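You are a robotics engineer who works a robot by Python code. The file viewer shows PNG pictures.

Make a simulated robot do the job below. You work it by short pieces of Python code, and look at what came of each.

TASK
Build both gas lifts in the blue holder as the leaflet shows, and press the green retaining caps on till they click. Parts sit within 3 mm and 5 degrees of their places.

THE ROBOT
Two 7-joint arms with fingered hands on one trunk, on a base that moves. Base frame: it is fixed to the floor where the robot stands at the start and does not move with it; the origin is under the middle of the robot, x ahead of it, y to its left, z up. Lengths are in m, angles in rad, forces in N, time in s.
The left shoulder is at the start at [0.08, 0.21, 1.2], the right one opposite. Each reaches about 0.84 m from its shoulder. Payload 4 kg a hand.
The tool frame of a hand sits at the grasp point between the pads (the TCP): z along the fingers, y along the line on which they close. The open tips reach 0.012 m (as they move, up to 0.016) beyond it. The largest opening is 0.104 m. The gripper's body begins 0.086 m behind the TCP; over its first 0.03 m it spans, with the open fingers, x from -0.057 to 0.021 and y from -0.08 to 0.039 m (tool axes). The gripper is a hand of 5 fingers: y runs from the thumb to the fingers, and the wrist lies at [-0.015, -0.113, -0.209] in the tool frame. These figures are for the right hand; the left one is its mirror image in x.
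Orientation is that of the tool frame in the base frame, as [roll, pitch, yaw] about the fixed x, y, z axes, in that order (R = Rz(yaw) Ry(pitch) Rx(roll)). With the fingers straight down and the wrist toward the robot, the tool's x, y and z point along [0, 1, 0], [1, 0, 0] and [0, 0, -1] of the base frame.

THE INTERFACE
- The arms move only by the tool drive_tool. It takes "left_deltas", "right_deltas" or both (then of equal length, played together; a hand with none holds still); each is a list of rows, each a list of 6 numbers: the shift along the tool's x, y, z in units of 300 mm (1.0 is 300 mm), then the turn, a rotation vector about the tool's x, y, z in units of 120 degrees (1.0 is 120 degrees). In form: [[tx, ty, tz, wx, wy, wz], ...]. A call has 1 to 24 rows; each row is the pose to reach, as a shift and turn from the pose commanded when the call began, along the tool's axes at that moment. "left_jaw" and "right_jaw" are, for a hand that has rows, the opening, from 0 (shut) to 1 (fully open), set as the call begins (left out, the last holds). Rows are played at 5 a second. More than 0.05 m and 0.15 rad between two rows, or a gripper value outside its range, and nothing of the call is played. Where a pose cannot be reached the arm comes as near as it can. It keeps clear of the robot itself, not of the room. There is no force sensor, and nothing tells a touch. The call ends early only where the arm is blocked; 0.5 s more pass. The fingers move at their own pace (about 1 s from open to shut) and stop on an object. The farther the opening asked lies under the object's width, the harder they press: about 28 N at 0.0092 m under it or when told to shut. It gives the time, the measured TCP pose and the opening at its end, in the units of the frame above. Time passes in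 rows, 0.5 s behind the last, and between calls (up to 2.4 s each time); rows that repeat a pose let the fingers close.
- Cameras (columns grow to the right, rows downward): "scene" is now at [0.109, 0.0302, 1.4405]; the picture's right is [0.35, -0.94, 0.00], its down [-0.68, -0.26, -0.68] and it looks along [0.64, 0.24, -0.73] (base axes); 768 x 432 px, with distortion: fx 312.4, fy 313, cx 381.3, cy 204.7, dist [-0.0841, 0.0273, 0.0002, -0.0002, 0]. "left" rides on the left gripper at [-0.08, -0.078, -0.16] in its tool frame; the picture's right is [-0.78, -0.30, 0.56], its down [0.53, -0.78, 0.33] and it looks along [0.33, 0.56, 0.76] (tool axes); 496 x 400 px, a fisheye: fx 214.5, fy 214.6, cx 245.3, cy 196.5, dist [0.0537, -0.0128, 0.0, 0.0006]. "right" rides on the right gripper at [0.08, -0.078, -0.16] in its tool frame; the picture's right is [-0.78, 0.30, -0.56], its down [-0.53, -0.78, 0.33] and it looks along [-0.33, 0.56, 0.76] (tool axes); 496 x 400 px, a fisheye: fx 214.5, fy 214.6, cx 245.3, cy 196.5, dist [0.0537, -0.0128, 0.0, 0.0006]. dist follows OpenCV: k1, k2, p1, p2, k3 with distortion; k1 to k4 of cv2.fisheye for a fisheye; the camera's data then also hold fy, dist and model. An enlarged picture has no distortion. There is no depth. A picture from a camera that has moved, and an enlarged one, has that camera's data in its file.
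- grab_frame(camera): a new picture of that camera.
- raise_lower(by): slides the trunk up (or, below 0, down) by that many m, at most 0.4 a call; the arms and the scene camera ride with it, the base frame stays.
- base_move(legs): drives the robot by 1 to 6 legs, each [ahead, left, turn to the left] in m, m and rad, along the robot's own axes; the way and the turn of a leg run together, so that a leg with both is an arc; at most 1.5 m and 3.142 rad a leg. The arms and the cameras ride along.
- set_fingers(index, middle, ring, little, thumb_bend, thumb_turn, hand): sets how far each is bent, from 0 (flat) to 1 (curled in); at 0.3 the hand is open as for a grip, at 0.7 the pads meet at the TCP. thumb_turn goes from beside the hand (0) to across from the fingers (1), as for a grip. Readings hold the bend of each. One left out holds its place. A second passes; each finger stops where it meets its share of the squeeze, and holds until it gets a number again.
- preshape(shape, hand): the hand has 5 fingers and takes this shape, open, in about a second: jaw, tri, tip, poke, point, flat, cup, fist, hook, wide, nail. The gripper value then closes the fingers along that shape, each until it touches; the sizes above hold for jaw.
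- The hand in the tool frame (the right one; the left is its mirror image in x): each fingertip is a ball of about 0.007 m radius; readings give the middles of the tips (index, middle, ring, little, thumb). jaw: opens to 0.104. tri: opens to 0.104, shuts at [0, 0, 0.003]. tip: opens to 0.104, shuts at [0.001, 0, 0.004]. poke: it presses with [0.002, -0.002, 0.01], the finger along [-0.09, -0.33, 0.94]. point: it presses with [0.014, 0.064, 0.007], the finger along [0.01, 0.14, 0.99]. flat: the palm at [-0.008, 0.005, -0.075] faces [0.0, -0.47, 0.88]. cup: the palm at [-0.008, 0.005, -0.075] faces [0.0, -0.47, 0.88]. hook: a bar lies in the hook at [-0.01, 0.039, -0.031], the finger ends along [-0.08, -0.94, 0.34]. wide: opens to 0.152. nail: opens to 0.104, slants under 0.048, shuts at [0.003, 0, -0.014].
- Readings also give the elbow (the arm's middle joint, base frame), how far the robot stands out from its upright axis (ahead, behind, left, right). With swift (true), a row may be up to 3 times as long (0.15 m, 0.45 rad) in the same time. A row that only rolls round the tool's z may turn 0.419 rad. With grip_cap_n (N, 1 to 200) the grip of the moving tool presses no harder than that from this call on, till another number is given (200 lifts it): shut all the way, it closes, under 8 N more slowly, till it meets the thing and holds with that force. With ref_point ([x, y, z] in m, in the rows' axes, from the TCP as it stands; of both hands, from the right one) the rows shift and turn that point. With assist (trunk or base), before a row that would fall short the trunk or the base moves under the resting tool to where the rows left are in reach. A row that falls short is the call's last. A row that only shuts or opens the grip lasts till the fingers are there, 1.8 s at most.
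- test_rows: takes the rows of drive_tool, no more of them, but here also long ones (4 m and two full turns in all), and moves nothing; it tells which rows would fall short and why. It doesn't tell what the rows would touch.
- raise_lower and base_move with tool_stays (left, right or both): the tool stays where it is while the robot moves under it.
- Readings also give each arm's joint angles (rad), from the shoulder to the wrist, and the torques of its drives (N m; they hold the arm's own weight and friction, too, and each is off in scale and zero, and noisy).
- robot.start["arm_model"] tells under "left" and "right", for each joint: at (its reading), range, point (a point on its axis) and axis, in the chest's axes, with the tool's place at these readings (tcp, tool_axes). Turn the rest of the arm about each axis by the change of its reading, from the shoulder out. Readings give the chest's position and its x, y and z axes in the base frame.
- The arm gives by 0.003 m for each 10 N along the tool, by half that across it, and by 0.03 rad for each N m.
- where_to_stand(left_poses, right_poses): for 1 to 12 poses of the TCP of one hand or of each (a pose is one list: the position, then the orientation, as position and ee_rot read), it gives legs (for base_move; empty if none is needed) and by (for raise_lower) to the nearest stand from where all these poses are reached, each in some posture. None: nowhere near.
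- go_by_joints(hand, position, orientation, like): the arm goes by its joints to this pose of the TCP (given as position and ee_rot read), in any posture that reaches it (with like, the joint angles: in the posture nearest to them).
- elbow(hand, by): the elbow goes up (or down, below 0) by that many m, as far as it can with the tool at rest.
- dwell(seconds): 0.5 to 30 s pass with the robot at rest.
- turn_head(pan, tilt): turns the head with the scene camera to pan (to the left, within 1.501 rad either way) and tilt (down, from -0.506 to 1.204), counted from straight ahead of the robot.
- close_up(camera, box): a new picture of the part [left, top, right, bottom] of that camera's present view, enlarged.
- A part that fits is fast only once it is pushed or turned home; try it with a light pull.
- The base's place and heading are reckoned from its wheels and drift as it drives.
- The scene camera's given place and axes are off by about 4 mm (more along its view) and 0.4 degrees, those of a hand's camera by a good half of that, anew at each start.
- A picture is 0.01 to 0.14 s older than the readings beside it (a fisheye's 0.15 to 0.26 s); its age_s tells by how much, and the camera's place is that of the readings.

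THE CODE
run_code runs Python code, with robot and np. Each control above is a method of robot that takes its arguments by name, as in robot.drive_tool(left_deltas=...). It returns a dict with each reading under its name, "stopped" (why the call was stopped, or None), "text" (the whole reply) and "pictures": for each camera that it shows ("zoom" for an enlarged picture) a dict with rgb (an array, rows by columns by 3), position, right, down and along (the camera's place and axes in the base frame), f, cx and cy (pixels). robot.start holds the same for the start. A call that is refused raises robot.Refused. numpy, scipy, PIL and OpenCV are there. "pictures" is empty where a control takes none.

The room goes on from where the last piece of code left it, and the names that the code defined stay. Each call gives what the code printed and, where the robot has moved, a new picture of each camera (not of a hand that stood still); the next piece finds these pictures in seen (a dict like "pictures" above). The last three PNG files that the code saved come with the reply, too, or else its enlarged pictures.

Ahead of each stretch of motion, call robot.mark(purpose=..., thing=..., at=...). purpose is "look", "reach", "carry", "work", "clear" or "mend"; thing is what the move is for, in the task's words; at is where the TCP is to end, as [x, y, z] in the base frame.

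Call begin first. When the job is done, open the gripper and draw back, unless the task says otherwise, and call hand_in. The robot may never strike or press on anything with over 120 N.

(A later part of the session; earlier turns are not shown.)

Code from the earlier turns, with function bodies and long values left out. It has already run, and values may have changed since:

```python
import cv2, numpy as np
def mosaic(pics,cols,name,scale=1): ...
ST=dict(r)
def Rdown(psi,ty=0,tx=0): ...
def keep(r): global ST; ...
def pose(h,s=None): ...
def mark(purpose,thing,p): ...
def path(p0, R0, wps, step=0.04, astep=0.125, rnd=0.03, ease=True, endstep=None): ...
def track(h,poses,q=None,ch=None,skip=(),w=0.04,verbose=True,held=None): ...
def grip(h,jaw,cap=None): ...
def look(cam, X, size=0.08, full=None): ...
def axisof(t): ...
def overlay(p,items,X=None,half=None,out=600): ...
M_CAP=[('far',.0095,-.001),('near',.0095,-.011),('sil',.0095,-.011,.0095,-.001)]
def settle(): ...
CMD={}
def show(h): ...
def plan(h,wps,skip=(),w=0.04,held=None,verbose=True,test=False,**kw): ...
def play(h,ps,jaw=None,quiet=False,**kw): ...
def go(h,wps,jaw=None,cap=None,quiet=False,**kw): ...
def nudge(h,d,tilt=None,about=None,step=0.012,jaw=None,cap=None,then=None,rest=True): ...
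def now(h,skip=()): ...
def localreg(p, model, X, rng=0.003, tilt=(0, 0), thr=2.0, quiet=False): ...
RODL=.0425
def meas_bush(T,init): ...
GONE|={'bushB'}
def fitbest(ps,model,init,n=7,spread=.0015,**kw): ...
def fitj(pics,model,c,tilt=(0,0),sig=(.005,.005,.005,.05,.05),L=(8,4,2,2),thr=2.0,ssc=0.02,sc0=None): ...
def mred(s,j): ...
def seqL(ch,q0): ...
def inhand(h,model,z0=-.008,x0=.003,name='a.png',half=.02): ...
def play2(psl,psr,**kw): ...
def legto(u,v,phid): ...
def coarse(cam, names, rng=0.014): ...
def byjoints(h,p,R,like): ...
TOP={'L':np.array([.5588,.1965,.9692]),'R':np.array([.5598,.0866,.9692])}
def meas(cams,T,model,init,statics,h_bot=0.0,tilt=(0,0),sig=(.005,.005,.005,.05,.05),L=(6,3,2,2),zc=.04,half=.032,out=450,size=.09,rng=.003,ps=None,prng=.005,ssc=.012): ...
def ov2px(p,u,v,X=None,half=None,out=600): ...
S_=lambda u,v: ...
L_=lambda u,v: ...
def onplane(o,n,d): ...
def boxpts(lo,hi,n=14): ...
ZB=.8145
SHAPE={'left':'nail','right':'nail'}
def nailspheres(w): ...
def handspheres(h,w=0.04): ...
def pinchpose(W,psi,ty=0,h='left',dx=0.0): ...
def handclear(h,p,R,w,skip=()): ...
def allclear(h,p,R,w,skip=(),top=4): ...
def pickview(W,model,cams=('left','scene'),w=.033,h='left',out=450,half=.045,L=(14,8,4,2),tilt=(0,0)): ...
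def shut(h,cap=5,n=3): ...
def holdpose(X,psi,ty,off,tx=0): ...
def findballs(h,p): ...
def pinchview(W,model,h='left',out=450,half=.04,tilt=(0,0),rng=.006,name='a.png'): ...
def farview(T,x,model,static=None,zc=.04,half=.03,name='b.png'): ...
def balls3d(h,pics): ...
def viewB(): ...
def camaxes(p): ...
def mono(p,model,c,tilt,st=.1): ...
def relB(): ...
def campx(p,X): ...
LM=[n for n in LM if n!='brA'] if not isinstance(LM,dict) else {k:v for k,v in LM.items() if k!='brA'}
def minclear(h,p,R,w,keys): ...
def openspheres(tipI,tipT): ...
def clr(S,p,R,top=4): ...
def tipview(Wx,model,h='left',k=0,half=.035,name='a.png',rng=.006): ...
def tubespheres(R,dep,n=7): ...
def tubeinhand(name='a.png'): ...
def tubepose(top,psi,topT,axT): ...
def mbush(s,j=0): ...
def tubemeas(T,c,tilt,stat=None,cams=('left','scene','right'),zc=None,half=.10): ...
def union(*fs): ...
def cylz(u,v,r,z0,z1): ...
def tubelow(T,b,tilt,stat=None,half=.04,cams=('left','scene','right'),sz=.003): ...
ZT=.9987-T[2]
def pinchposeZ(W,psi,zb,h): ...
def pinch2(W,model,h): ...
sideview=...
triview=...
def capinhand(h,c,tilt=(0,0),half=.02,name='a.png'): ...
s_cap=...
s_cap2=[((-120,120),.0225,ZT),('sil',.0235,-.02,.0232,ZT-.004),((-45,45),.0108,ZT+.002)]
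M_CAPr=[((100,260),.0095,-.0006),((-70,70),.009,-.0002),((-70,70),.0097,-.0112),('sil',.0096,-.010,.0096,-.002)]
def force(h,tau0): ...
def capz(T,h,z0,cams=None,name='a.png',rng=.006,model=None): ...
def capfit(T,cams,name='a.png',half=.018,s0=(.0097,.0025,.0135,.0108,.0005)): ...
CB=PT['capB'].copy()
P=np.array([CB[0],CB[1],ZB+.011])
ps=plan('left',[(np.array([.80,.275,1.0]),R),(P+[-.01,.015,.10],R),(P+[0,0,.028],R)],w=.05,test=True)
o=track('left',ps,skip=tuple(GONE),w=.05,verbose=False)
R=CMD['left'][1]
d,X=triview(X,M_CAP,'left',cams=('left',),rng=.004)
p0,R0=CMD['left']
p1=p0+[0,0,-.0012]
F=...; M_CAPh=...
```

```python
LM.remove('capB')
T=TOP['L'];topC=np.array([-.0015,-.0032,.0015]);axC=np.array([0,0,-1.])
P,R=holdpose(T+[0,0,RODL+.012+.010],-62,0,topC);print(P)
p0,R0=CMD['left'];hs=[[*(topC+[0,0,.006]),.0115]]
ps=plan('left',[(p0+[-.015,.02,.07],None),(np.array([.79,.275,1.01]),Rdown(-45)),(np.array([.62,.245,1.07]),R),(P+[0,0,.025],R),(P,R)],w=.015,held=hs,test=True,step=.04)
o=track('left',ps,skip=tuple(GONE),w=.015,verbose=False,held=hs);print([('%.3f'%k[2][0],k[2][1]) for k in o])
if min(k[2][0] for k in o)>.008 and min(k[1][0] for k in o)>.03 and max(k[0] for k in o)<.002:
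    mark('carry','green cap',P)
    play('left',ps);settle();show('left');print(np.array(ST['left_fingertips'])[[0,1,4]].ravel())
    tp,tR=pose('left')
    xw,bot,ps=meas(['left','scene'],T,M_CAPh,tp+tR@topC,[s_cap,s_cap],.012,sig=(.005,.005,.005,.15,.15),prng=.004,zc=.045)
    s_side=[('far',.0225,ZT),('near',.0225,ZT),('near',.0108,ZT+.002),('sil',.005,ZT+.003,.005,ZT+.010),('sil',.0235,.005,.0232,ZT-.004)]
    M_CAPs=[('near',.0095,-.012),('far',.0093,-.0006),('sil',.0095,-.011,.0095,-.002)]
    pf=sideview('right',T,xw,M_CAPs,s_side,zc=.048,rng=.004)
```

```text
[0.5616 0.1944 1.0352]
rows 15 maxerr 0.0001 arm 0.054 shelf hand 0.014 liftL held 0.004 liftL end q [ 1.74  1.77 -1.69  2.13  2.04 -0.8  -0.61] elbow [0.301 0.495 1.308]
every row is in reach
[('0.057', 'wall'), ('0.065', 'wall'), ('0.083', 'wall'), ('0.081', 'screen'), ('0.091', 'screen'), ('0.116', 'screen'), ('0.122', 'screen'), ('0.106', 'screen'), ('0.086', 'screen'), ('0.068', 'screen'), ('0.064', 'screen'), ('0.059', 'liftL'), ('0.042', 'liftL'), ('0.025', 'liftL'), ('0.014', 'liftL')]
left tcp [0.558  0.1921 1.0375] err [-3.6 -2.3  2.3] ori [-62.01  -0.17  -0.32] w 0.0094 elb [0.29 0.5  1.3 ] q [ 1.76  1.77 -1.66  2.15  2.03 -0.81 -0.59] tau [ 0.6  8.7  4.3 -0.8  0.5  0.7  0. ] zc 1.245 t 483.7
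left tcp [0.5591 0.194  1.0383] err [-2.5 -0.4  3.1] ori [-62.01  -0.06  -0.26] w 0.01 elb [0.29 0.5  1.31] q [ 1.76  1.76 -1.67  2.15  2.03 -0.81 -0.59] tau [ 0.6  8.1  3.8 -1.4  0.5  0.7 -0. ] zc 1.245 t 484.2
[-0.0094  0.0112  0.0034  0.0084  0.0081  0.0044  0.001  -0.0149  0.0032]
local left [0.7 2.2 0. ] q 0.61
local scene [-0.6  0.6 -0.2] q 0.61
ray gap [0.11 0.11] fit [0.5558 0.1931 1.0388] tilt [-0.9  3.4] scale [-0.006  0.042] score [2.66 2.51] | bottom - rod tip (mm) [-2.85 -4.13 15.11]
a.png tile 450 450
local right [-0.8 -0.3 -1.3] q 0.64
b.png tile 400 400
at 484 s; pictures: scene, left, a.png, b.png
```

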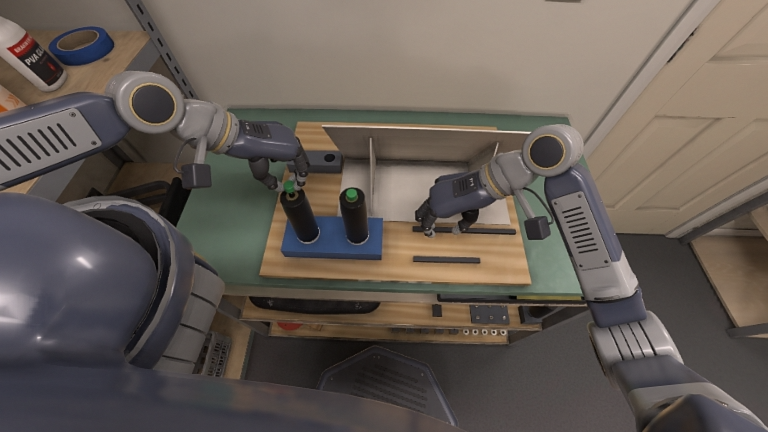

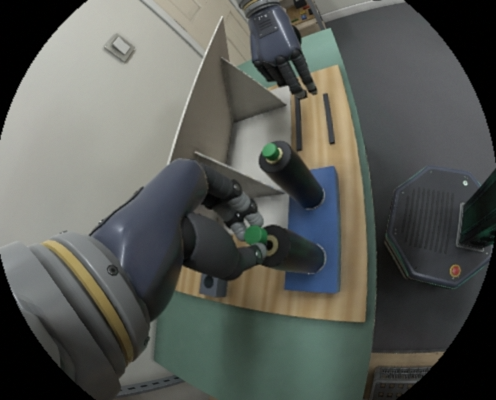

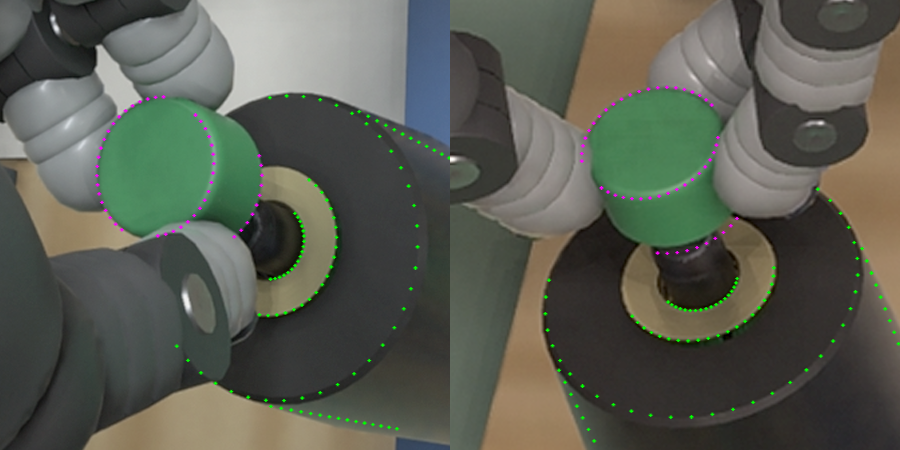

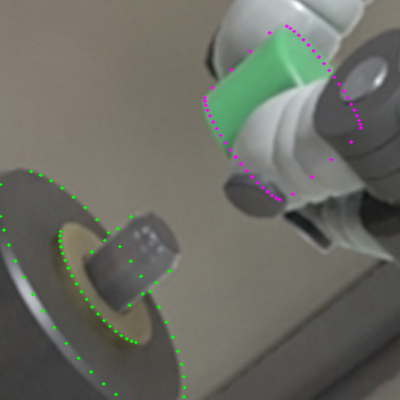

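```python
nudge('left',[.0022,.0032,-.009])
M_CAPh=[((100,260),.0093,-.0006),((-70,70),.0088,-.0002),((-45,30),.0094,-.0115)]
xw,bot,ps=meas(['left','scene'],T,M_CAPh,xw[:3]+[.0028,.0033,-.010],[s_cap,s_cap],.012,sig=(.005,.005,.005,.15,.15),prng=.003,zc=.043)
pf=sideview('right',T,xw,M_CAPs,s_side,zc=.045,rng=.004);print(np.array(ST['left_fingertips'])[[0,1,4]].ravel())
```

```text
left tcp [0.5601 0.1972 1.0282] err [-3.8 -0.3  2. ] ori [-62.01  -0.06  -0.26] w 0.009 elb [0.3  0.49 1.3 ] q [ 1.76  1.74 -1.7   2.14  2.   -0.8  -0.61] tau [ 0.8  7.6  3.6 -1.1  0.4  0.6 -0.1] zc 1.245 t 485.3
local left [ 0.4  1.5 -0. ] q 0.55
local scene [-0.6  0.6 -0.2] q 0.62
ray gap [0. 0.] fit [0.5572 0.1969 1.0293] tilt [-1.  2.] scale [0.007 0.017] score [2.73 3.03] | bottom - rod tip (mm) [-1.37 -0.06  5.61]
a.png tile 450 450
local right [-0.9 -0.2 -1.2] q 0.68
b.png tile 400 400
[-0.0094  0.0112  0.0034  0.0087  0.0072  0.0039 -0.0009 -0.0159  0.0028]
at 485 s; pictures: scene, left, a.png, b.png
```

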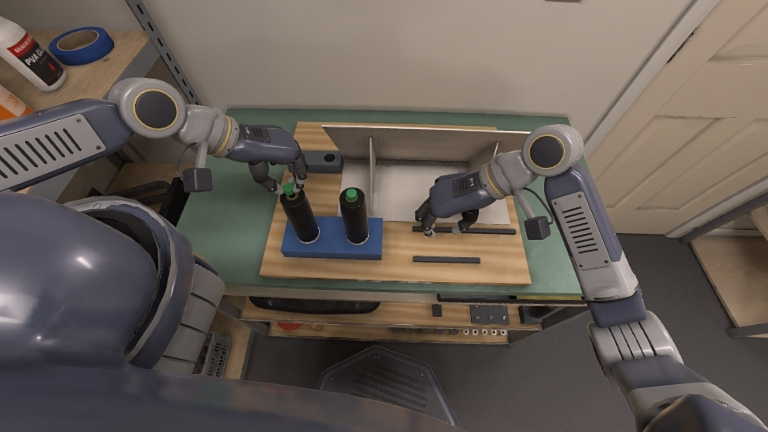

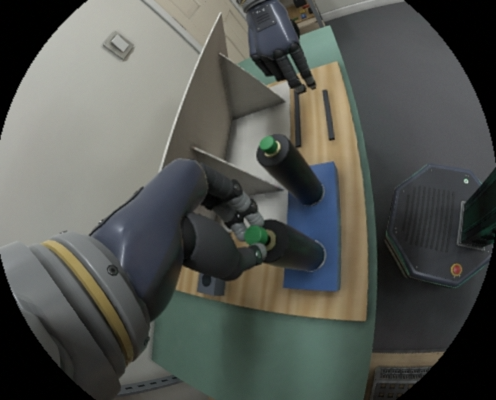

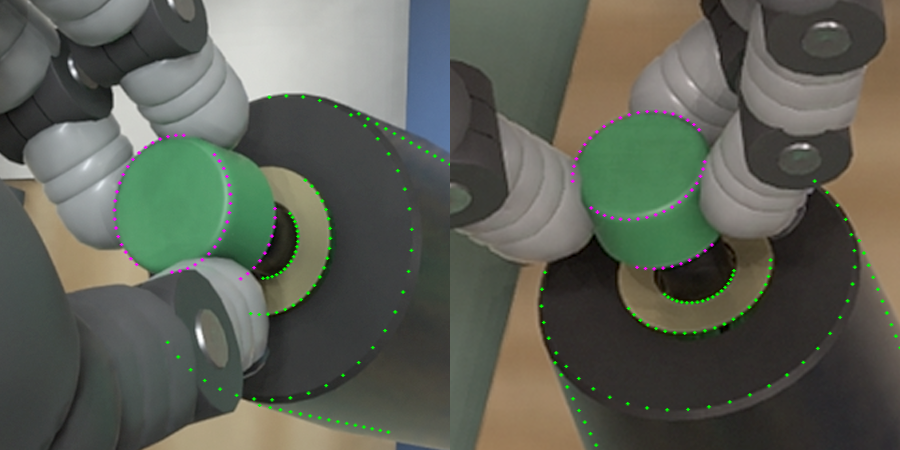

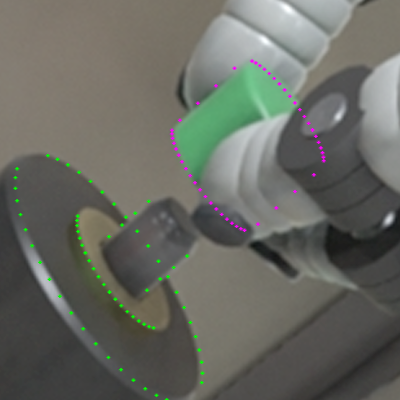

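```python
nudge('left',[.0011,0,-.0035])
xw,bot,ps=meas(['left','scene'],T,M_CAPh,xw[:3]+[.0012,0,-.0035],[s_cap,s_cap],.012,sig=(.005,.005,.005,.15,.15),prng=.003,zc=.043)
pf=sideview('right',T,xw,M_CAPs,s_side,zc=.045,rng=.004)
e=bot-T-[0,0,RODL]
if np.linalg.norm(e[:2])<.0011 and .0003<e[2]<.005:
    mark('work','green cap',CMD['left'][0]+[0,0,-e[2]-.006])
    nudge('left',[-e[0]*.6,-e[1]*.6,-.001],then=[0,0,-e[2]-.0055],step=.003)
    xw,bot,ps=meas(['left','scene'],T,M_CAPh,xw[:3]+[-e[0],-e[1],-e[2]-.006],[s_cap2,s_cap2],.012,sig=(.005,.005,.005,.15,.15),prng=.003,zc=.04)
    pf=sideview('right',T,xw,M_CAPs,s_side[:3]+s_side[4:],zc=.04,rng=.003);print(np.array(ST['left_fingertips'])[[0,1,4]].ravel())
```

```text
left tcp [0.5629 0.1987 1.0252] err [-2.1  1.2  2.5] ori [-62.01  -0.06  -0.26] w 0.009 elb [0.3 0.5 1.3] q [ 1.75  1.73 -1.71  2.13  2.   -0.8  -0.62] tau [ 0.8  8.3  4.  -1.   0.4  0.7 -0. ] zc 1.245 t 486.3
local left [0.7 1.  0.2] q 0.57
local scene [-0.6  0.6 -0.2] q 0.62
ray gap [0. 0.] fit [0.56   0.1985 1.0251] tilt [-0.3  0.9] scale [0.012 0.019] score [2.76 3.04] | bottom - rod tip (mm) [1.3  1.84 1.44]
a.png tile 450 450
local right [-0.8 -0.2 -1.3] q 0.69
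b.png tile 400 400
at 486 s; pictures: scene, left, a.png, b.png
```

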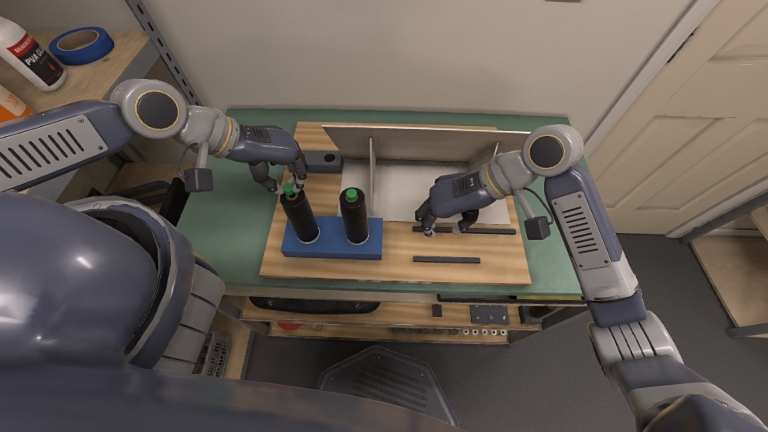

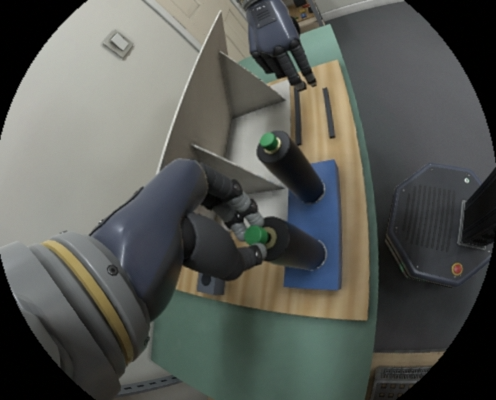

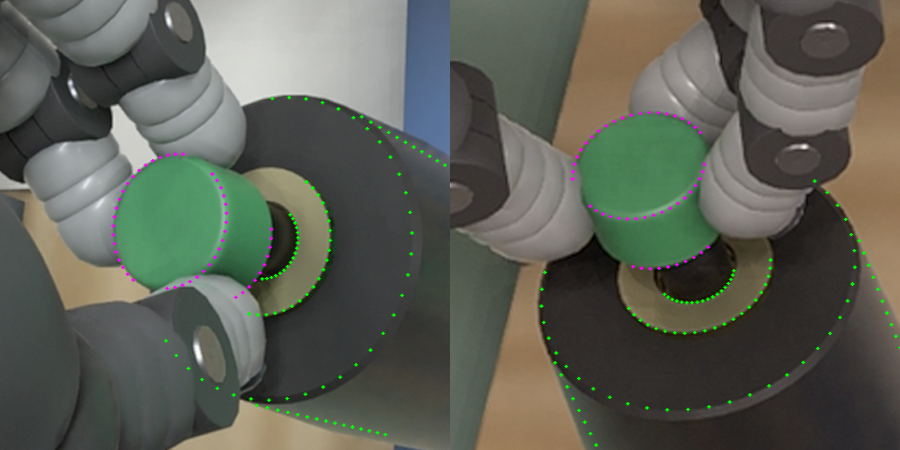

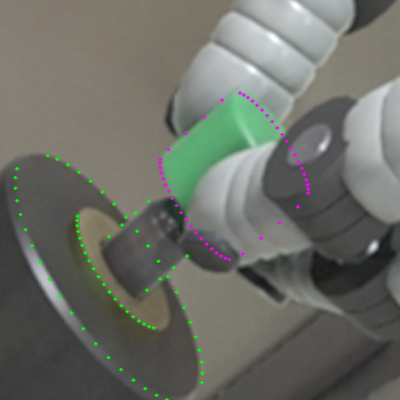

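```python
nudge('left',[-.0010,-.0015,0])
xw,bot,ps=meas(['left','scene'],T,M_CAPh,xw[:3]+[-.001,-.0014,0],[s_cap,s_cap],.012,sig=(.005,.005,.005,.15,.15),prng=.003,zc=.043)
pf=sideview('right',T,xw,M_CAPs,s_side,zc=.045,rng=.004)
e=bot-T-[0,0,RODL]
if np.linalg.norm(e[:2])<.0012 and -.001<e[2]<.005:
    mark('work','green cap',CMD['left'][0]+[0,0,-e[2]-.006])
    nudge('left',[-e[0]*.6,-e[1]*.6,-.001],then=[0,0,-e[2]-.0055],step=.003)
    xw,bot,ps=meas(['left','scene'],T,M_CAPh,xw[:3]+[-e[0],-e[1],-e[2]-.006],[s_cap2,s_cap2],.012,sig=(.005,.005,.005,.15,.15),prng=.003,zc=.04)
    pf=sideview('right',T,xw,M_CAPs,s_side[:3]+s_side[4:],zc=.04,rng=.003);print(np.array(ST['left_fingertips'])[[0,1,4]].ravel())
```

```text
left tcp [0.5626 0.1969 1.025 ] err [-1.3  0.9  2.3] ori [-62.01  -0.06  -0.26] w 0.0095 elb [0.3 0.5 1.3] q [ 1.75  1.74 -1.72  2.13  2.01 -0.78 -0.61] tau [ 0.2  7.9  3.9 -1.2  0.6  0.7 -0. ] zc 1.244 t 487.5
local left [ 0.2  2.3 -0.3] q 0.56
local scene [-0.6  0.7 -0.1] q 0.62
ray gap [0.04 0.04] fit [0.5587 0.1968 1.0242] tilt [-0.9 -0. ] scale [0.016 0.02 ] score [2.69 3.01] | bottom - rod tip (mm) [0.11 0.3  0.52]
a.png tile 450 450
local right [-0.9 -0.2 -1.3] q 0.69
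b.png tile 400 400
left tcp [0.5626 0.1963 1.0175] err [-1.3  0.4  1.8] ori [-62.01  -0.06  -0.26] w 0.009 elb [0.3 0.5 1.3] q [ 1.74  1.73 -1.74  2.13  1.98 -0.77 -0.61] tau [ 0.9  8.2  4.  -0.9  0.4  0.7 -0. ] zc 1.244 t 489.0
local left [-1.3 -0.2 -0.6] q 0.41
local scene [-0.3  1.   0.2] q 0.47
ray gap [0.6 0.6] fit [0.5625 0.1967 1.0154] tilt [-1.9  4. ] scale [0.041 0.066] score [2.71 1.73] | bottom - rod tip (mm) [ 4.11 -0.67 -8.28]
a.png tile 450 450
local right [-0.6 -0.2 -1. ] q 0.57
b.png tile 400 400
[-0.0088  0.0114  0.0038  0.0084  0.0059  0.004  -0.0003 -0.0155  0.0032]
at 489 s; pictures: scene, left, a.png, b.png
```

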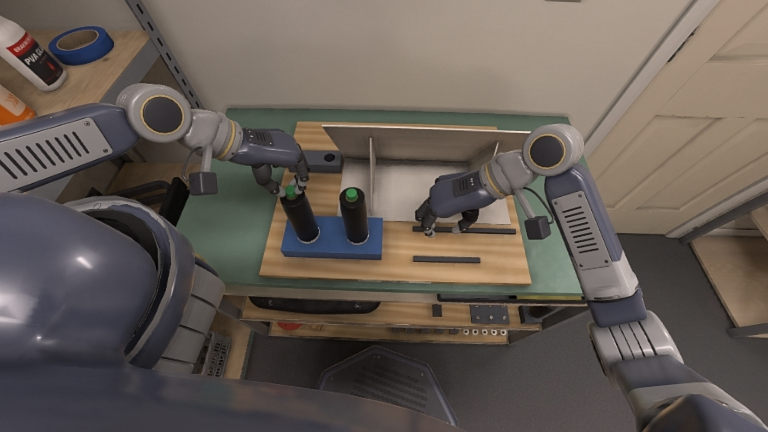

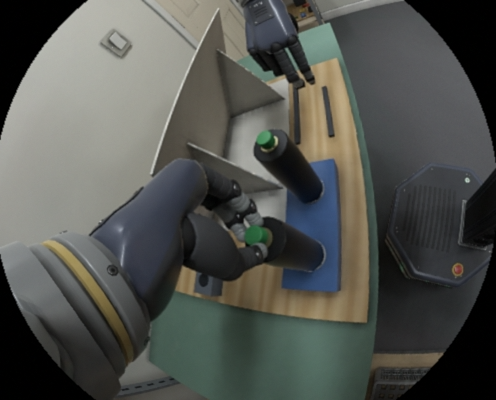

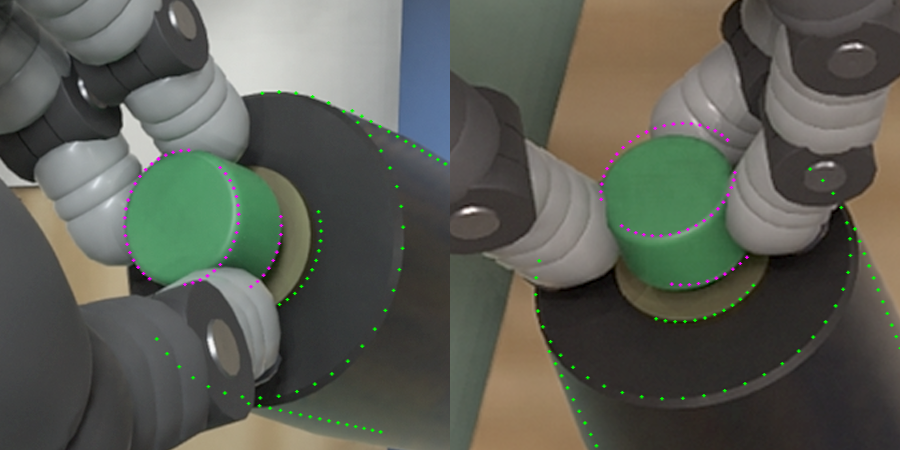

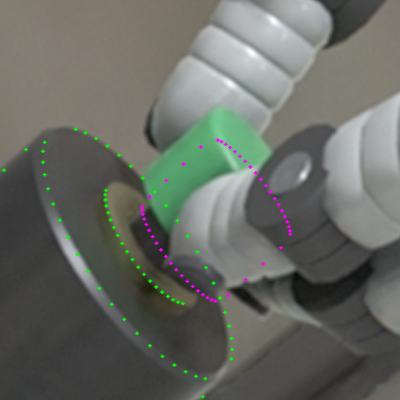

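```python
nudge('left',[0,0,-.0015],step=.004,rest=False)
mark('work','green cap',CMD['left'][0]+[0,0,.01])
grip('left',.28)
RP=Rdown(-62,-5.2,-19.3);pp=np.array([-.002,-.002,.01]);print(RP@np.array([.09,-.33,.94]))
Ph=np.array([T[0],T[1],1.016+.026])-RP@pp
p0,R0=CMD['left']
ps=plan('left',[(p0+[0,0,.022],None),(Ph,RP)],w=.03,test=True,step=.02)
o=track('left',ps,skip=tuple(GONE),w=.03,verbose=False)
if min(k[1][0] for k in o)>.03 and max(k[0] for k in o)<.002:
    play('left',ps)
    keep(robot.preshape(shape='poke',hand='left'));settle();show('left');print(ST['left_fingertips'],ST['left_bend'])
    xf,pics=capfit(T,('scene','left','right'),name='a.png',s0=(.0096,.003,.015,.011))
    tp,tR=pose('left');tip=tp+tR@np.array(ST['left_fingertips'][0]);print(tip-[*T[:2],0])
    mosaic([overlay(look(cn,T+[0,0,.07],.14),[(None,np.array([tip,[*T[:2],1.016]]))],T+[0,0,.075],.06,out=450) for cn in ('scene','left','right')],3,'b.png')
```

```text
left tcp [0.5612 0.1946 1.0158] err [-2.6 -1.3  1.6] ori [-62.01  -0.06  -0.26] w 0.0091 elb [0.3 0.5 1.3] q [ 1.74  1.73 -1.75  2.13  1.98 -0.77 -0.61] tau [ 0.7  8.1  4.  -0.5  0.5  0.8 -0. ] zc 1.244 t 489.6
left tcp [0.5613 0.1946 1.0159] err [-2.5 -1.3  1.7] ori [-62.01  -0.06  -0.26] w 0.0268 elb [0.3 0.5 1.3] q [ 1.74  1.73 -1.75  2.13  1.98 -0.77 -0.61] tau [ 0.6  8.3  3.7 -0.8  0.5  0.7  0. ] zc 1.244 t 490.9
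[[-0.0095, 0.0213, 0.0042], [0.0093, 0.0208, 0.004], [0.025, -0.0065, -0.0564], [0.0359, -0.0075, -0.0622], [0.0004, -0.0231, 0.0033]]
[-0.0009  0.0004 -1.0003]
rows 6 maxerr 0.0031 arm 0.050 shelf hand 0.008 liftL held 9.000 None end q [ 1.87  1.87 -1.92  2.04  2.86 -0.69 -1.45] elbow [0.262 0.485 1.339]
every row is in reach
at 491 s; pictures: scene, left
```

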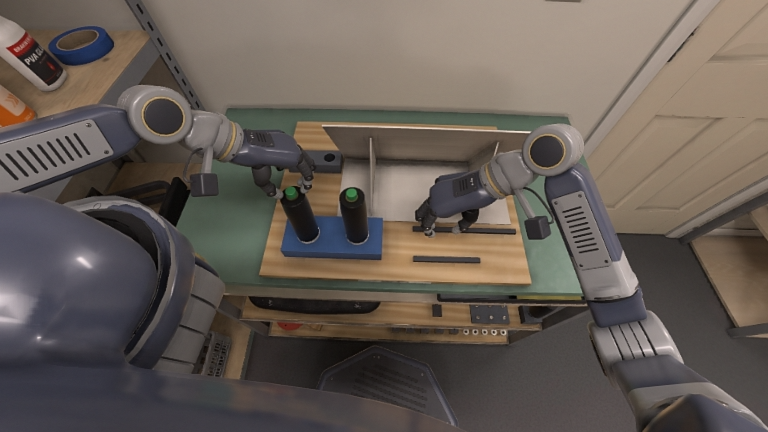

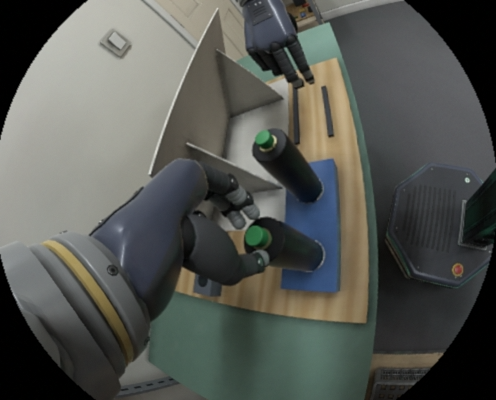

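```python
xf,pics=capfit(T,('scene','left','right'),name='a.png',s0=(.0096,.003,.015,.011))
for psi in (-100,-85,-70,-45,-30):
  for tx in (-19.3,-14):
    RP=Rdown(psi,-5.2 if tx<-19 else -3,tx);Ph=np.array([T[0],T[1],1.016+.026])-RP@pp
    ps=path(p0,R0,[(p0+[0,0,.022],None),(Ph,RP),(Ph-[0,0,.045],RP)],step=.02)
    print(psi,tx,end=' ');track('left',ps,skip=tuple(GONE)+('liftL',),w=.02)
```

```text
cap r 9.48 gap 2.65 top over washer 14.92 washer r 11.03 washer shift 0.25 0.49
a.png tile 450 450
-100 -19.3 rows 11 maxerr 0.0001 arm 0.050 shelf hand 0.041 screen held 9.000 None end q [ 1.57  1.36 -1.66  1.62  2.34 -1.43 -1.46] elbow [0.347 0.487 1.182]
-100 -14 rows 11 maxerr 0.0001 arm 0.050 shelf hand 0.041 screen held 9.000 None end q [ 1.58  1.41 -1.66  1.69  2.29 -1.37 -1.43] elbow [0.347 0.49  1.197]
-85 -19.3 rows 9 maxerr 0.0001 arm 0.049 shelf hand 0.042 screen held 9.000 None end q [ 1.74  1.35 -1.68  1.77  2.3  -1.23 -1.31] elbow [0.299 0.493 1.179]
-85 -14 rows 9 maxerr 0.0001 arm 0.049 shelf hand 0.042 screen held 9.000 None end q [ 1.72  1.41 -1.68  1.83  2.24 -1.18 -1.26] elbow [0.304 0.497 1.198]
-70 -19.3 rows 8 maxerr 0.0001 arm 0.050 shelf hand 0.042 screen held 9.000 None end q [ 1.86  1.53 -1.86  1.92  2.44 -0.88 -1.3 ] elbow [0.265 0.5   1.237]
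-70 -14 rows 8 maxerr 0.0001 arm 0.050 shelf hand 0.042 screen held 9.000 None end q [ 1.86  1.44 -1.74  1.97  2.17 -0.95 -1.07] elbow [0.264 0.498 1.207]
-45 -19.3 rows 9 maxerr 0.0222 arm 0.053 shelf hand 0.042 screen held 9.000 None end q [ 1.87  1.84 -2.12  2.19  2.86 -0.25 -1.55] elbow [0.264 0.487 1.334]
-45 -14 rows 8 maxerr 0.0060 arm 0.054 shelf hand 0.042 screen held 9.000 None end q [ 1.84  1.93 -2.11  2.22  2.83 -0.2  -1.36] elbow [0.272 0.478 1.359]
-30 -19.3 rows 11 maxerr 0.0333 arm 0.054 shelf hand 0.042 screen held 9.000 None end q [ 1.76  2.05 -2.37  2.35  1.85  0.33 -0.24] elbow [0.295 0.46  1.395]
-30 -14 rows 10 maxerr 0.0035 arm 0.054 shelf hand 0.042 screen held 9.000 None end q [ 1.73  2.09 -2.27  2.37  2.3   0.22 -0.6 ] elbow [0.302 0.454 1.404]
at 491 s; pictures: a.png
```

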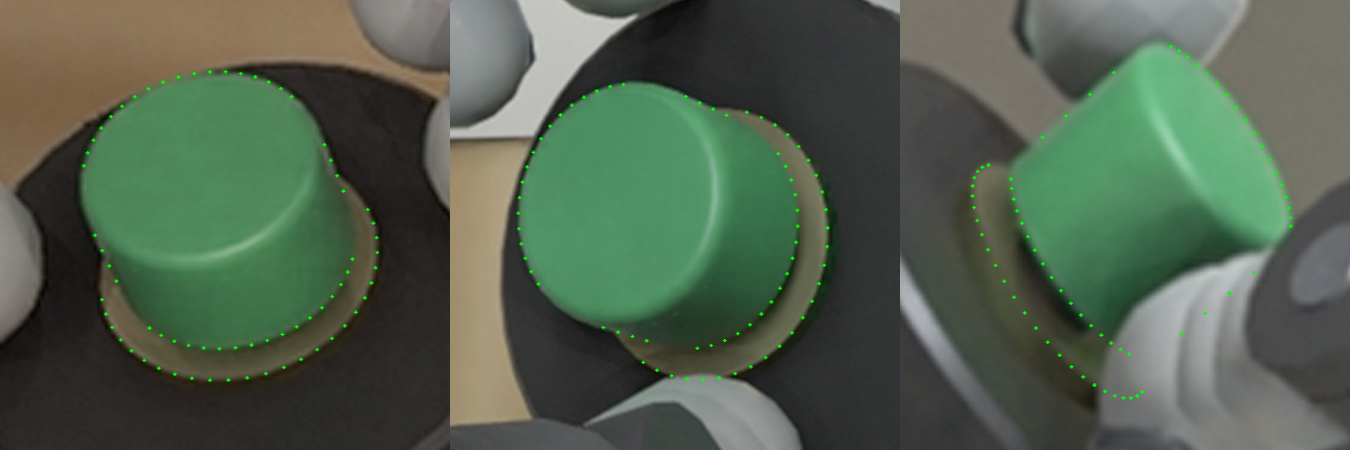

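```python
RP=Rdown(-88,-5.2,-19.3);Ph=np.array([T[0],T[1],1.016+.024])-RP@pp
ps=plan('left',[(p0+[0,0,.022],None),(Ph,RP)],w=.03,test=True,step=.02)
mark('work','green cap',Ph-[0,0,.026])
play('left',ps)
keep(robot.preshape(shape='poke',hand='left'));settle();show('left');print(ST['left_fingertips'],ST['left_bend'])
tp,tR=pose('left');tip=tp+tR@np.array(ST['left_fingertips'][0]);print(tip-[*T[:2],0])
def pokeview(T,h,zcap=1.0157,half=.03,cams=('scene','left','right'),name='b.png'):
    tp,tR=pose(h);tip=tp+tR@np.array(ST[h+'_fingertips'][0]);ims=[]
    for cn in cams:
        p=look(cn,T+[0,0,.055],.10);v=tip-p['position'];v/=np.linalg.norm(v);f=np.array([0,0,-1.])+v*v[2];f/=np.linalg.norm(f);g=np.cross(v,f);t=np.radians(np.linspace(-100,100,18))[:,None]
        ims.append(overlay(p,[(M_CAPr,[T[0],T[1],zcap,0,0]),(None,tip+.0072*(np.cos(t)*f+np.sin(t)*g))],T+[0,0,.055],half,out=450))
    mosaic(ims,len(ims),name)
pokeview(T,'left',half=.045)
```

```text
rows 8 maxerr 0.0001 arm 0.049 shelf hand 0.008 liftL held 9.000 None end q [ 1.7   1.42 -1.59  1.77  2.38 -1.31 -1.27] elbow [0.31  0.497 1.201]
every row is in reach
left tcp [0.5597 0.1987 1.0512] err [-1.9  0.7  1.3] ori [-86.44  -5.18 -19.54] w 0.0266 elb [0.31 0.5  1.2 ] q [ 1.72  1.42 -1.58  1.79  2.38 -1.31 -1.26] tau [-0.   9.2  4.7  0.4  1.4  0.2 -0.1] zc 1.244 t 492.8
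left tcp [0.5596 0.1988 1.051 ] err [-2.   0.8  1.1] ori [-86.36  -5.29 -19.36] w 0.0 elb [0.31 0.5  1.2 ] q [ 1.72  1.42 -1.58  1.79  2.37 -1.31 -1.26] tau [ 0.3  9.6  4.6  0.2  1.2  0.2 -0. ] zc 1.244 t 494.9
[[-0.0018, 0.0015, 0.0035], [0.0092, -0.003, -0.0466], [0.0246, -0.0072, -0.0552], [0.0357, -0.0092, -0.0621], [-0.0059, -0.0031, -0.0414]] [0.71, 0.93, 0.95, 0.96, 1.0, 1.0]
[-0.0011 -0.0003  1.0484]
b.png tile 450 450
at 495 s; pictures: scene, left, b.png
```

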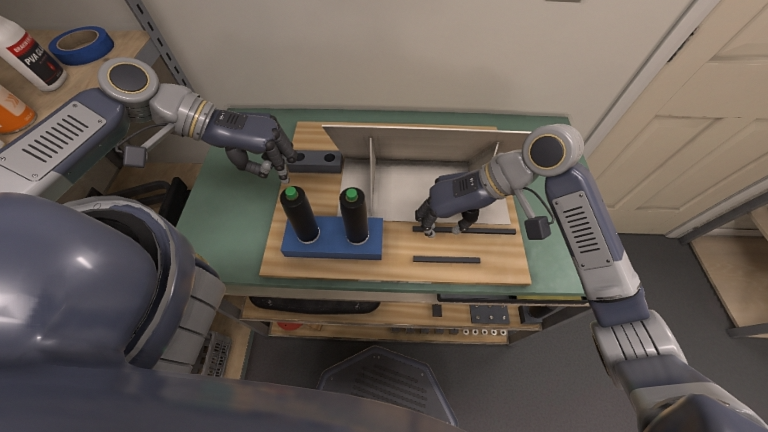

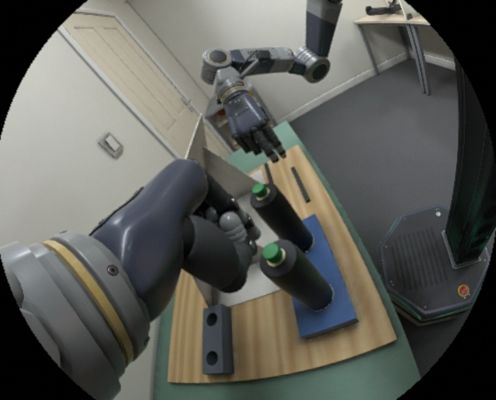

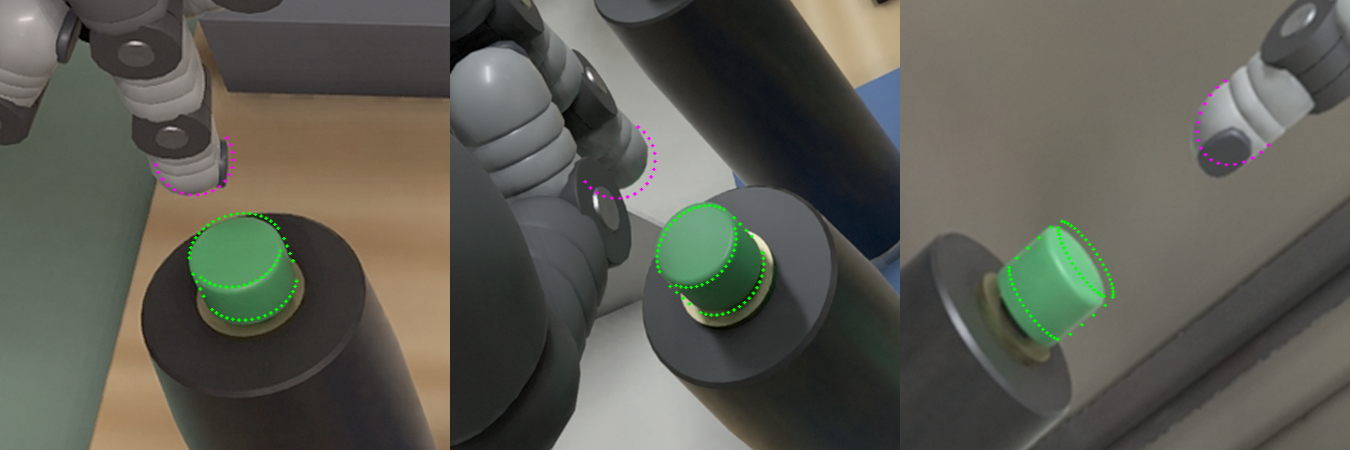

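```python
tauL=np.array([.35,9.4,4.6,.3,1.3,.2,0])
IM=[]
def presslog(h,T,tau0,cams):
    F=force(h,tau0);tp,tR=pose(h);tip=tp+tR@np.array(ST[h+'_fingertips'][0])
    print('F',np.round(F,1),'tip-axis',np.round((tip-[*T[:2],0])*1000,1),'tip in tool',np.array(ST[h+'_fingertips'][0])*1000)
    row=[]
    for cn in cams:
        p=localreg(look(cn,T+[0,0,.036],.08),[((-100,100),.0225,ZT),((-90,90),.011,ZT+.002)],T,rng=.006);row.append(overlay(p,[],T+[0,0,.039],.02,out=330))
    IM.append(row);return F
nudge('left',[.0008,0,-.020],then=[0,0,-.0085],step=.007)
presslog('left',T,tauL,('right','scene'))
nudge('left',[0,0,-.005],step=.0025)
presslog('left',T,tauL,('right','scene'))
mosaic([r[0] for r in IM]+[r[1] for r in IM],len(IM),'a.png')
```

```text
left tcp [0.5612 0.1974 1.0239] err [-1.3 -0.6  2.5] ori [-86.36  -5.29 -19.36] w 0.0 elb [0.31 0.5  1.19] q [ 1.72  1.37 -1.64  1.77  2.33 -1.29 -1.31] tau [ 0.5  9.2  3.7  0.5  0.7  0.2 -0.1] zc 1.244 t 497.4
F [0.7 0.1 3.1] tip-axis [   0.4   -1.7 1021.3] tip in tool [-1.8  1.5  3.5]
local right [-0.2 -0.3 -1. ] q 0.44
local scene [-0.2  0.4  0. ] q 0.78
left tcp [0.5599 0.1976 1.022 ] err [-2.6 -0.4  5.6] ori [-86.32  -5.31 -19.76] w 0.0 elb [0.31 0.49 1.18] q [ 1.72  1.36 -1.64  1.76  2.33 -1.29 -1.31] tau [ 0.2  9.   1.2 -0.3 -1.   0.1 -0.3] zc 1.245 t 498.5
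F [ 0.1  0.5 12.7] tip-axis [  -1.3   -0.1 1019.3] tip in tool [-2.2  0.1  3.1]
local right [ 0.4 -0.4 -0.7] q 0.46
local scene [-0.3  0.2 -0.1] q 0.74
a.png tile 330 330
at 499 s; pictures: scene, left, a.png
```

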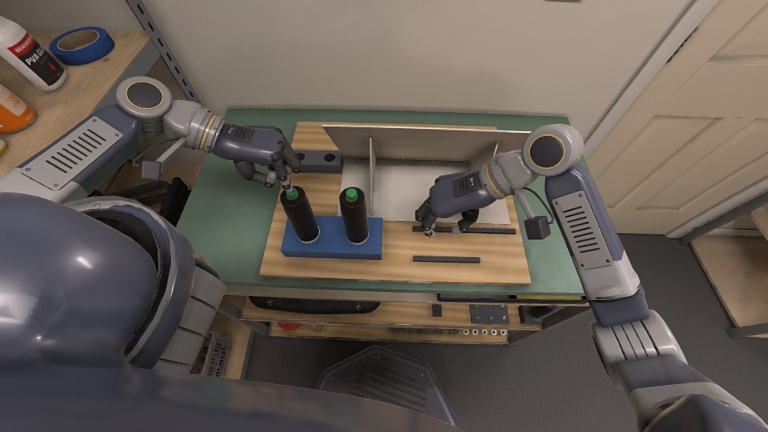

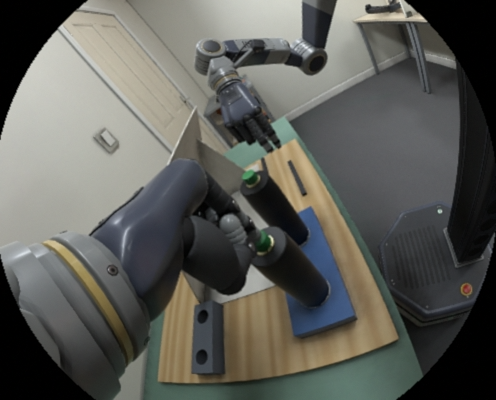

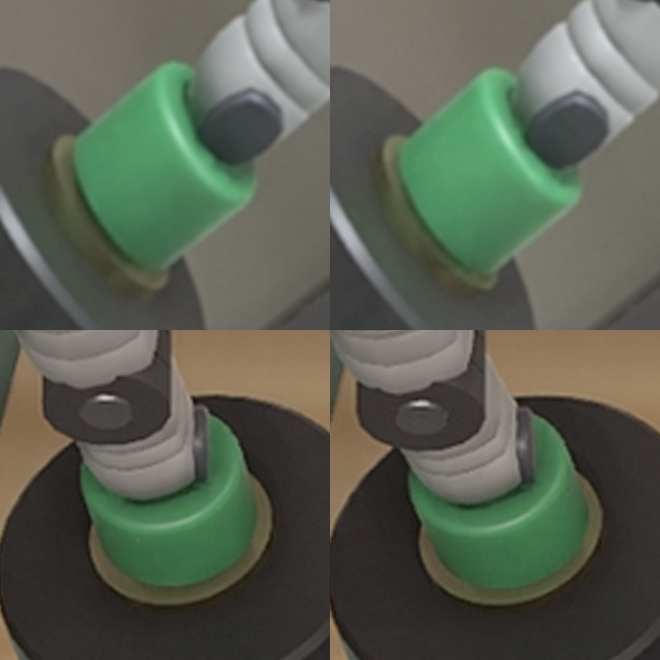

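```python
for k in range(3):
    nudge('left',[.0005,0,-.005],step=.0025)
    F=presslog('left',T,tauL,('right','scene'))
    if F[2]>38: break
mosaic([r[0] for r in IM[1:]]+[r[1] for r in IM[1:]],len(IM)-1,'b.png')
p0,R0=CMD['left']
go('left',[(np.array([p0[0]-.001,p0[1],1.024]),None),(np.array([p0[0]-.001,p0[1],1.046]),None)],step=.007,quiet=True);settle();show('left')
xf,pics=capfit(T,('scene','left','right'),name='a.png',s0=(.0096,.001,.013,.011))
```

```text
left tcp [0.5615 0.1949 1.022 ] err [-1.4 -3.2 10.6] ori [-86.21  -5.25 -19.94] w 0.0 elb [0.31 0.5  1.18] q [ 1.71  1.35 -1.64  1.76  2.33 -1.29 -1.31] tau [ 0.4  8.9 -1.1 -1.6 -3.  -0.2 -0.4] zc 1.246 t 499.8
F [-0.3 -0.6 22.2] tip-axis [   0.2   -1.8 1019.6] tip in tool [-2.3 -0.8  2.5]
local right [ 0.4 -0.4 -0.7] q 0.48
local scene [-0.2 -0.1 -0.2] q 0.74
left tcp [0.5609 0.1963 1.0224] err [-2.5 -1.7 16. ] ori [-86.19  -5.33 -20.45] w 0.0 elb [0.31 0.49 1.18] q [ 1.71  1.36 -1.65  1.75  2.34 -1.28 -1.33] tau [-0.5  7.4 -3.7 -1.2 -4.5 -0.1 -0.5] zc 1.243 t 501.4
F [-0.6  3.3 32.2] tip-axis [   0.5   -4.7 1020.1] tip in tool [-1.6  3.3  3.9]
local right [ 1.2 -0.4  0.1] q 0.56
local scene [ 0.8 -2.7 -0.5] q 0.74
!!! fell short clock: 502.5
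left_position: [0.4709, 0.3623, 1.0216]
left_ee_rot: [2.774, 0.085, 0.347]
left_grip_width: 0.0
left_shape: poke
left_bend: [0.65, 0.93, 0.95, 0.96, 1.0, 1.0]
left_fingertips: [[-0.0007, 0.0068, 0.0054], [0.0092, -0.003, -0.0466], [0.0246, -0.0072, -0.0552], [0.0374, -0.0081, -0.0618], [-0.006, -0.0027, -0.0416]]
left_joint angles: [1.714, 1.353, -1.649, 1.747, 2.344, -1.286, -1.335]

left tcp [0.5614 0.1964 1.0218] err [-2.6 -1.6 20.4] ori [-86.32  -5.16 -20.97] w 0.0 elb [0.31 0.49 1.18] q [ 1.71  1.35 -1.65  1.75  2.34 -1.29 -1.34] tau [-0.3  8.  -5.9 -1.6 -6.5 -0.2 -0.6] zc 1.242 t 503.0
F [ 0.6  1.9 39.7] tip-axis [   1.5   -5.7 1020.2] tip in tool [-1.1  4.6  3.6]
local right [ 2.4 -1.6 -2.1] q 0.60
local scene [ 1.8 -5.7 -0.9] q 0.74
b.png tile 330 330
left tcp [0.561  0.1976 1.0455] err [-1.9 -0.5 -0.5] ori [-86.32  -5.23 -19.37] w 0.0 elb [0.31 0.5  1.2 ] q [ 1.72  1.41 -1.59  1.78  2.37 -1.31 -1.26] tau [ 0.3  9.1  4.5  0.7  1.1  0.3 -0. ] zc 1.244 t 505.5
cap r 9.41 gap 1.45 top over washer 13.72 washer r 11.02 washer shift 0.15 0.22
a.png tile 450 450
at 506 s; pictures: scene, left, b.png, a.png
```

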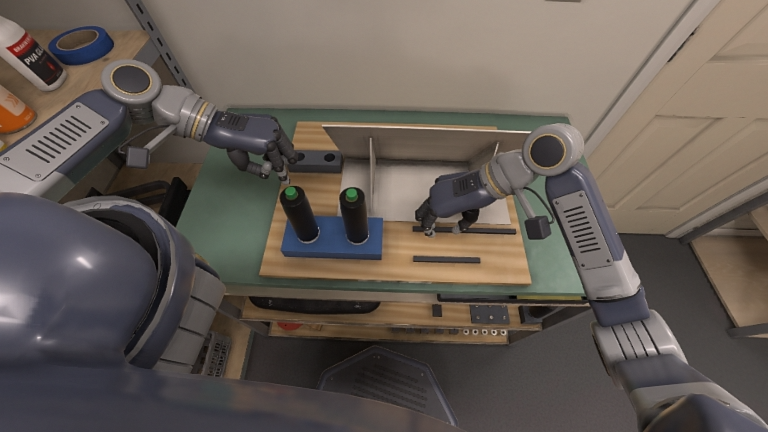

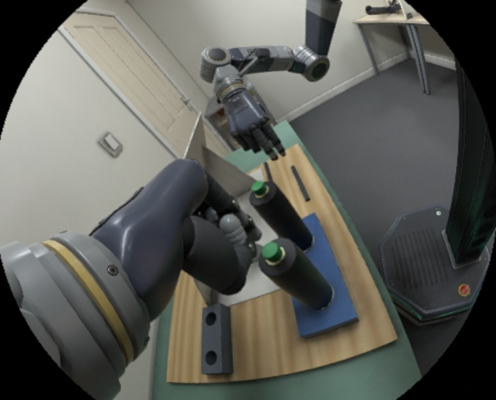

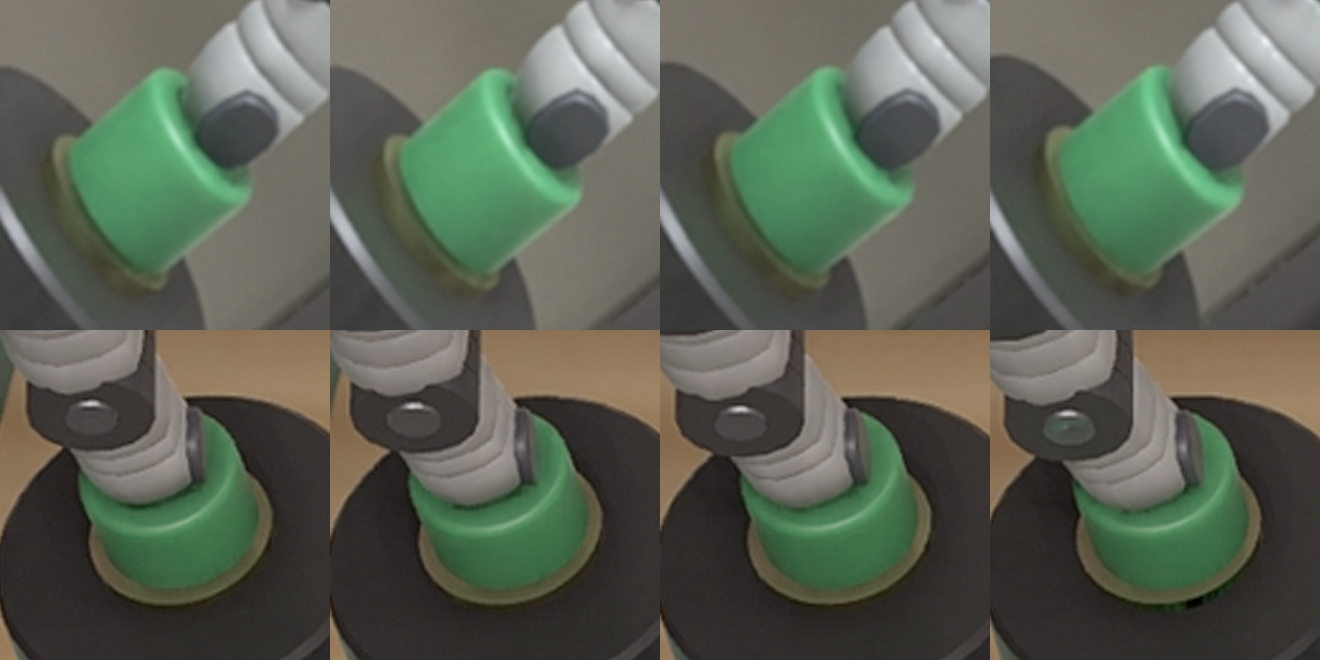

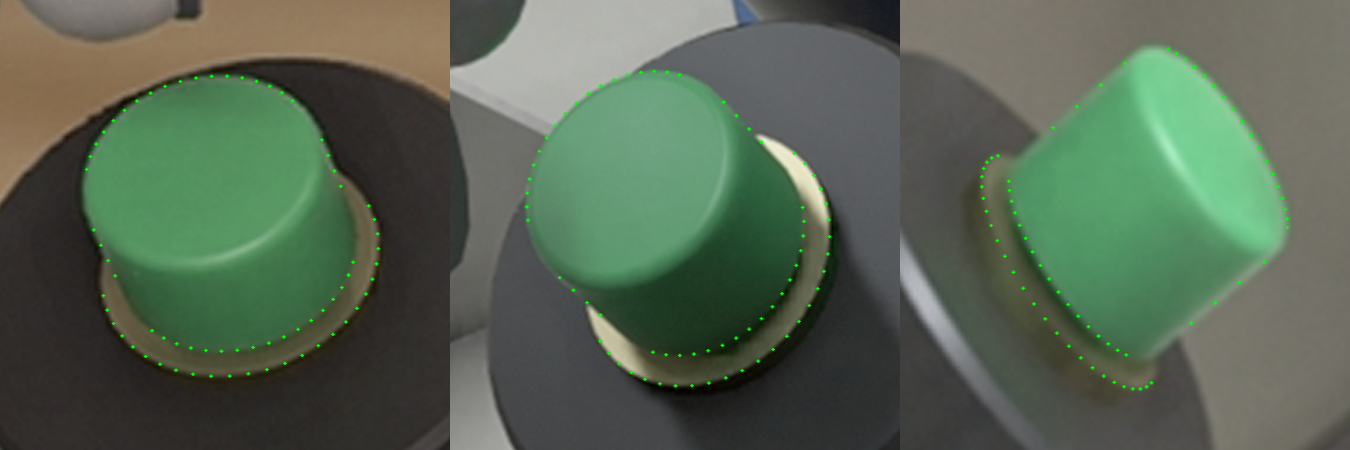

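```python
R1=Rdown(-72);p2=np.array([T[0]+.0012,T[1]-.0005,1.0135])
mark('work','green cap',p2)
keep(robot.preshape(shape='tri',hand='left'))
ps=plan('left',[(p2+[0,0,.026],R1),(p2,R1)],w=.03,skip=('liftL',),step=.012)
play('left',ps,jaw=.28);settle();show('left')
tp,tR=pose('left');F=np.array(ST['left_fingertips'])@tR.T+tp;mid=(F[0]+F[1])/4+F[4]/2;d=np.array([*T[:2],1.0098])-mid;print(d)
if np.linalg.norm(d)<.005:
    p0,R0=CMD['left'];play('left',[(p0+d*.6,R0)]*4,jaw=0.0,grip_cap_n=5);settle();show('left');print(np.array(ST['left_fingertips'])[[0,1,4]].ravel())
    tau1=np.array(ST['left_joint torques'])
    pB=[look(cn,T+[0,0,.036],.08) for cn in ('left','scene','right')]
    nudge('left',[0,0,.005],step=.0025)
    print('force on hand',np.round(force('left',tau1),1),np.array(ST['left_fingertips'])[[0,1,4]].ravel())
    pC=[look(cn,T+[0,0,.036],.08) for cn in ('left','scene','right')]
    mosaic([overlay(p,[(s_cap2,[*T,0,0])],T+[0,0,.037],.025,out=400) for p in pB+pC],3,'a.png')
```

```text
rows 8 maxerr 0.0000 arm 0.048 shelf hand 0.037 screen held 9.000 None end q [ 1.7   1.66 -1.72  2.05  2.04 -0.91 -0.82] elbow [0.313 0.5   1.273]
left tcp [0.5591 0.195  1.013 ] err [-0.9 -1.  -0.5] ori [-71.81   0.    -0.32] w 0.0298 elb [0.31 0.5  1.27] q [ 1.71  1.66 -1.7   2.07  2.05 -0.91 -0.82] tau [-0.   9.2  3.9 -0.4  0.7  0.7 -0. ] zc 1.242 t 508.9
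left tcp [0.5595 0.1947 1.0132] err [-0.5 -1.3 -0.3] ori [-71.81   0.    -0.32] w 0.029 elb [0.31 0.5  1.27] q [ 1.71  1.66 -1.7   2.07  2.05 -0.91 -0.82] tau [ 0.4  8.8  3.8 -0.4  0.6  0.6  0. ] zc 1.242 t 509.4
[-0.0005  0.0022 -0.0003]
left tcp [0.5583 0.1948 1.0132] err [-1.4 -2.6 -0.1] ori [-72.03  -0.06  -0.32] w 0.008 elb [0.31 0.5  1.27] q [ 1.72  1.66 -1.7   2.07  2.05 -0.91 -0.82] tau [ 0.5  8.1  3.8 -0.8  0.6  0.6 -0.1] zc 1.242 t 510.6
left tcp [0.5584 0.1948 1.0131] err [-1.3 -2.5 -0.2] ori [-71.92   0.    -0.38] w 0.0086 elb [0.31 0.5  1.27] q [ 1.72  1.66 -1.7   2.07  2.05 -0.91 -0.82] tau [ 1.1  8.7  4.1 -0.6  0.6  0.6 -0. ] zc 1.242 t 511.1
[-0.0092  0.0095  0.0041  0.0085  0.0125  0.0038  0.     -0.0152  0.0034]
left tcp [0.5587 0.1959 1.0186] err [-1.  -1.4  0.3] ori [-71.92   0.    -0.38] w 0.0089 elb [0.31 0.5  1.27] q [ 1.72  1.67 -1.7   2.07  2.06 -0.91 -0.82] tau [ 0.8  8.8  5.  -0.7  0.9  0.9  0. ] zc 1.245 t 512.6
force on hand [-0.6  0.6 -2.6] [-0.0092  0.0095  0.0041  0.0096  0.0134  0.0053 -0.0009 -0.0144  0.0045]
a.png tile 400 400
at 513 s; pictures: scene, left, a.png
```

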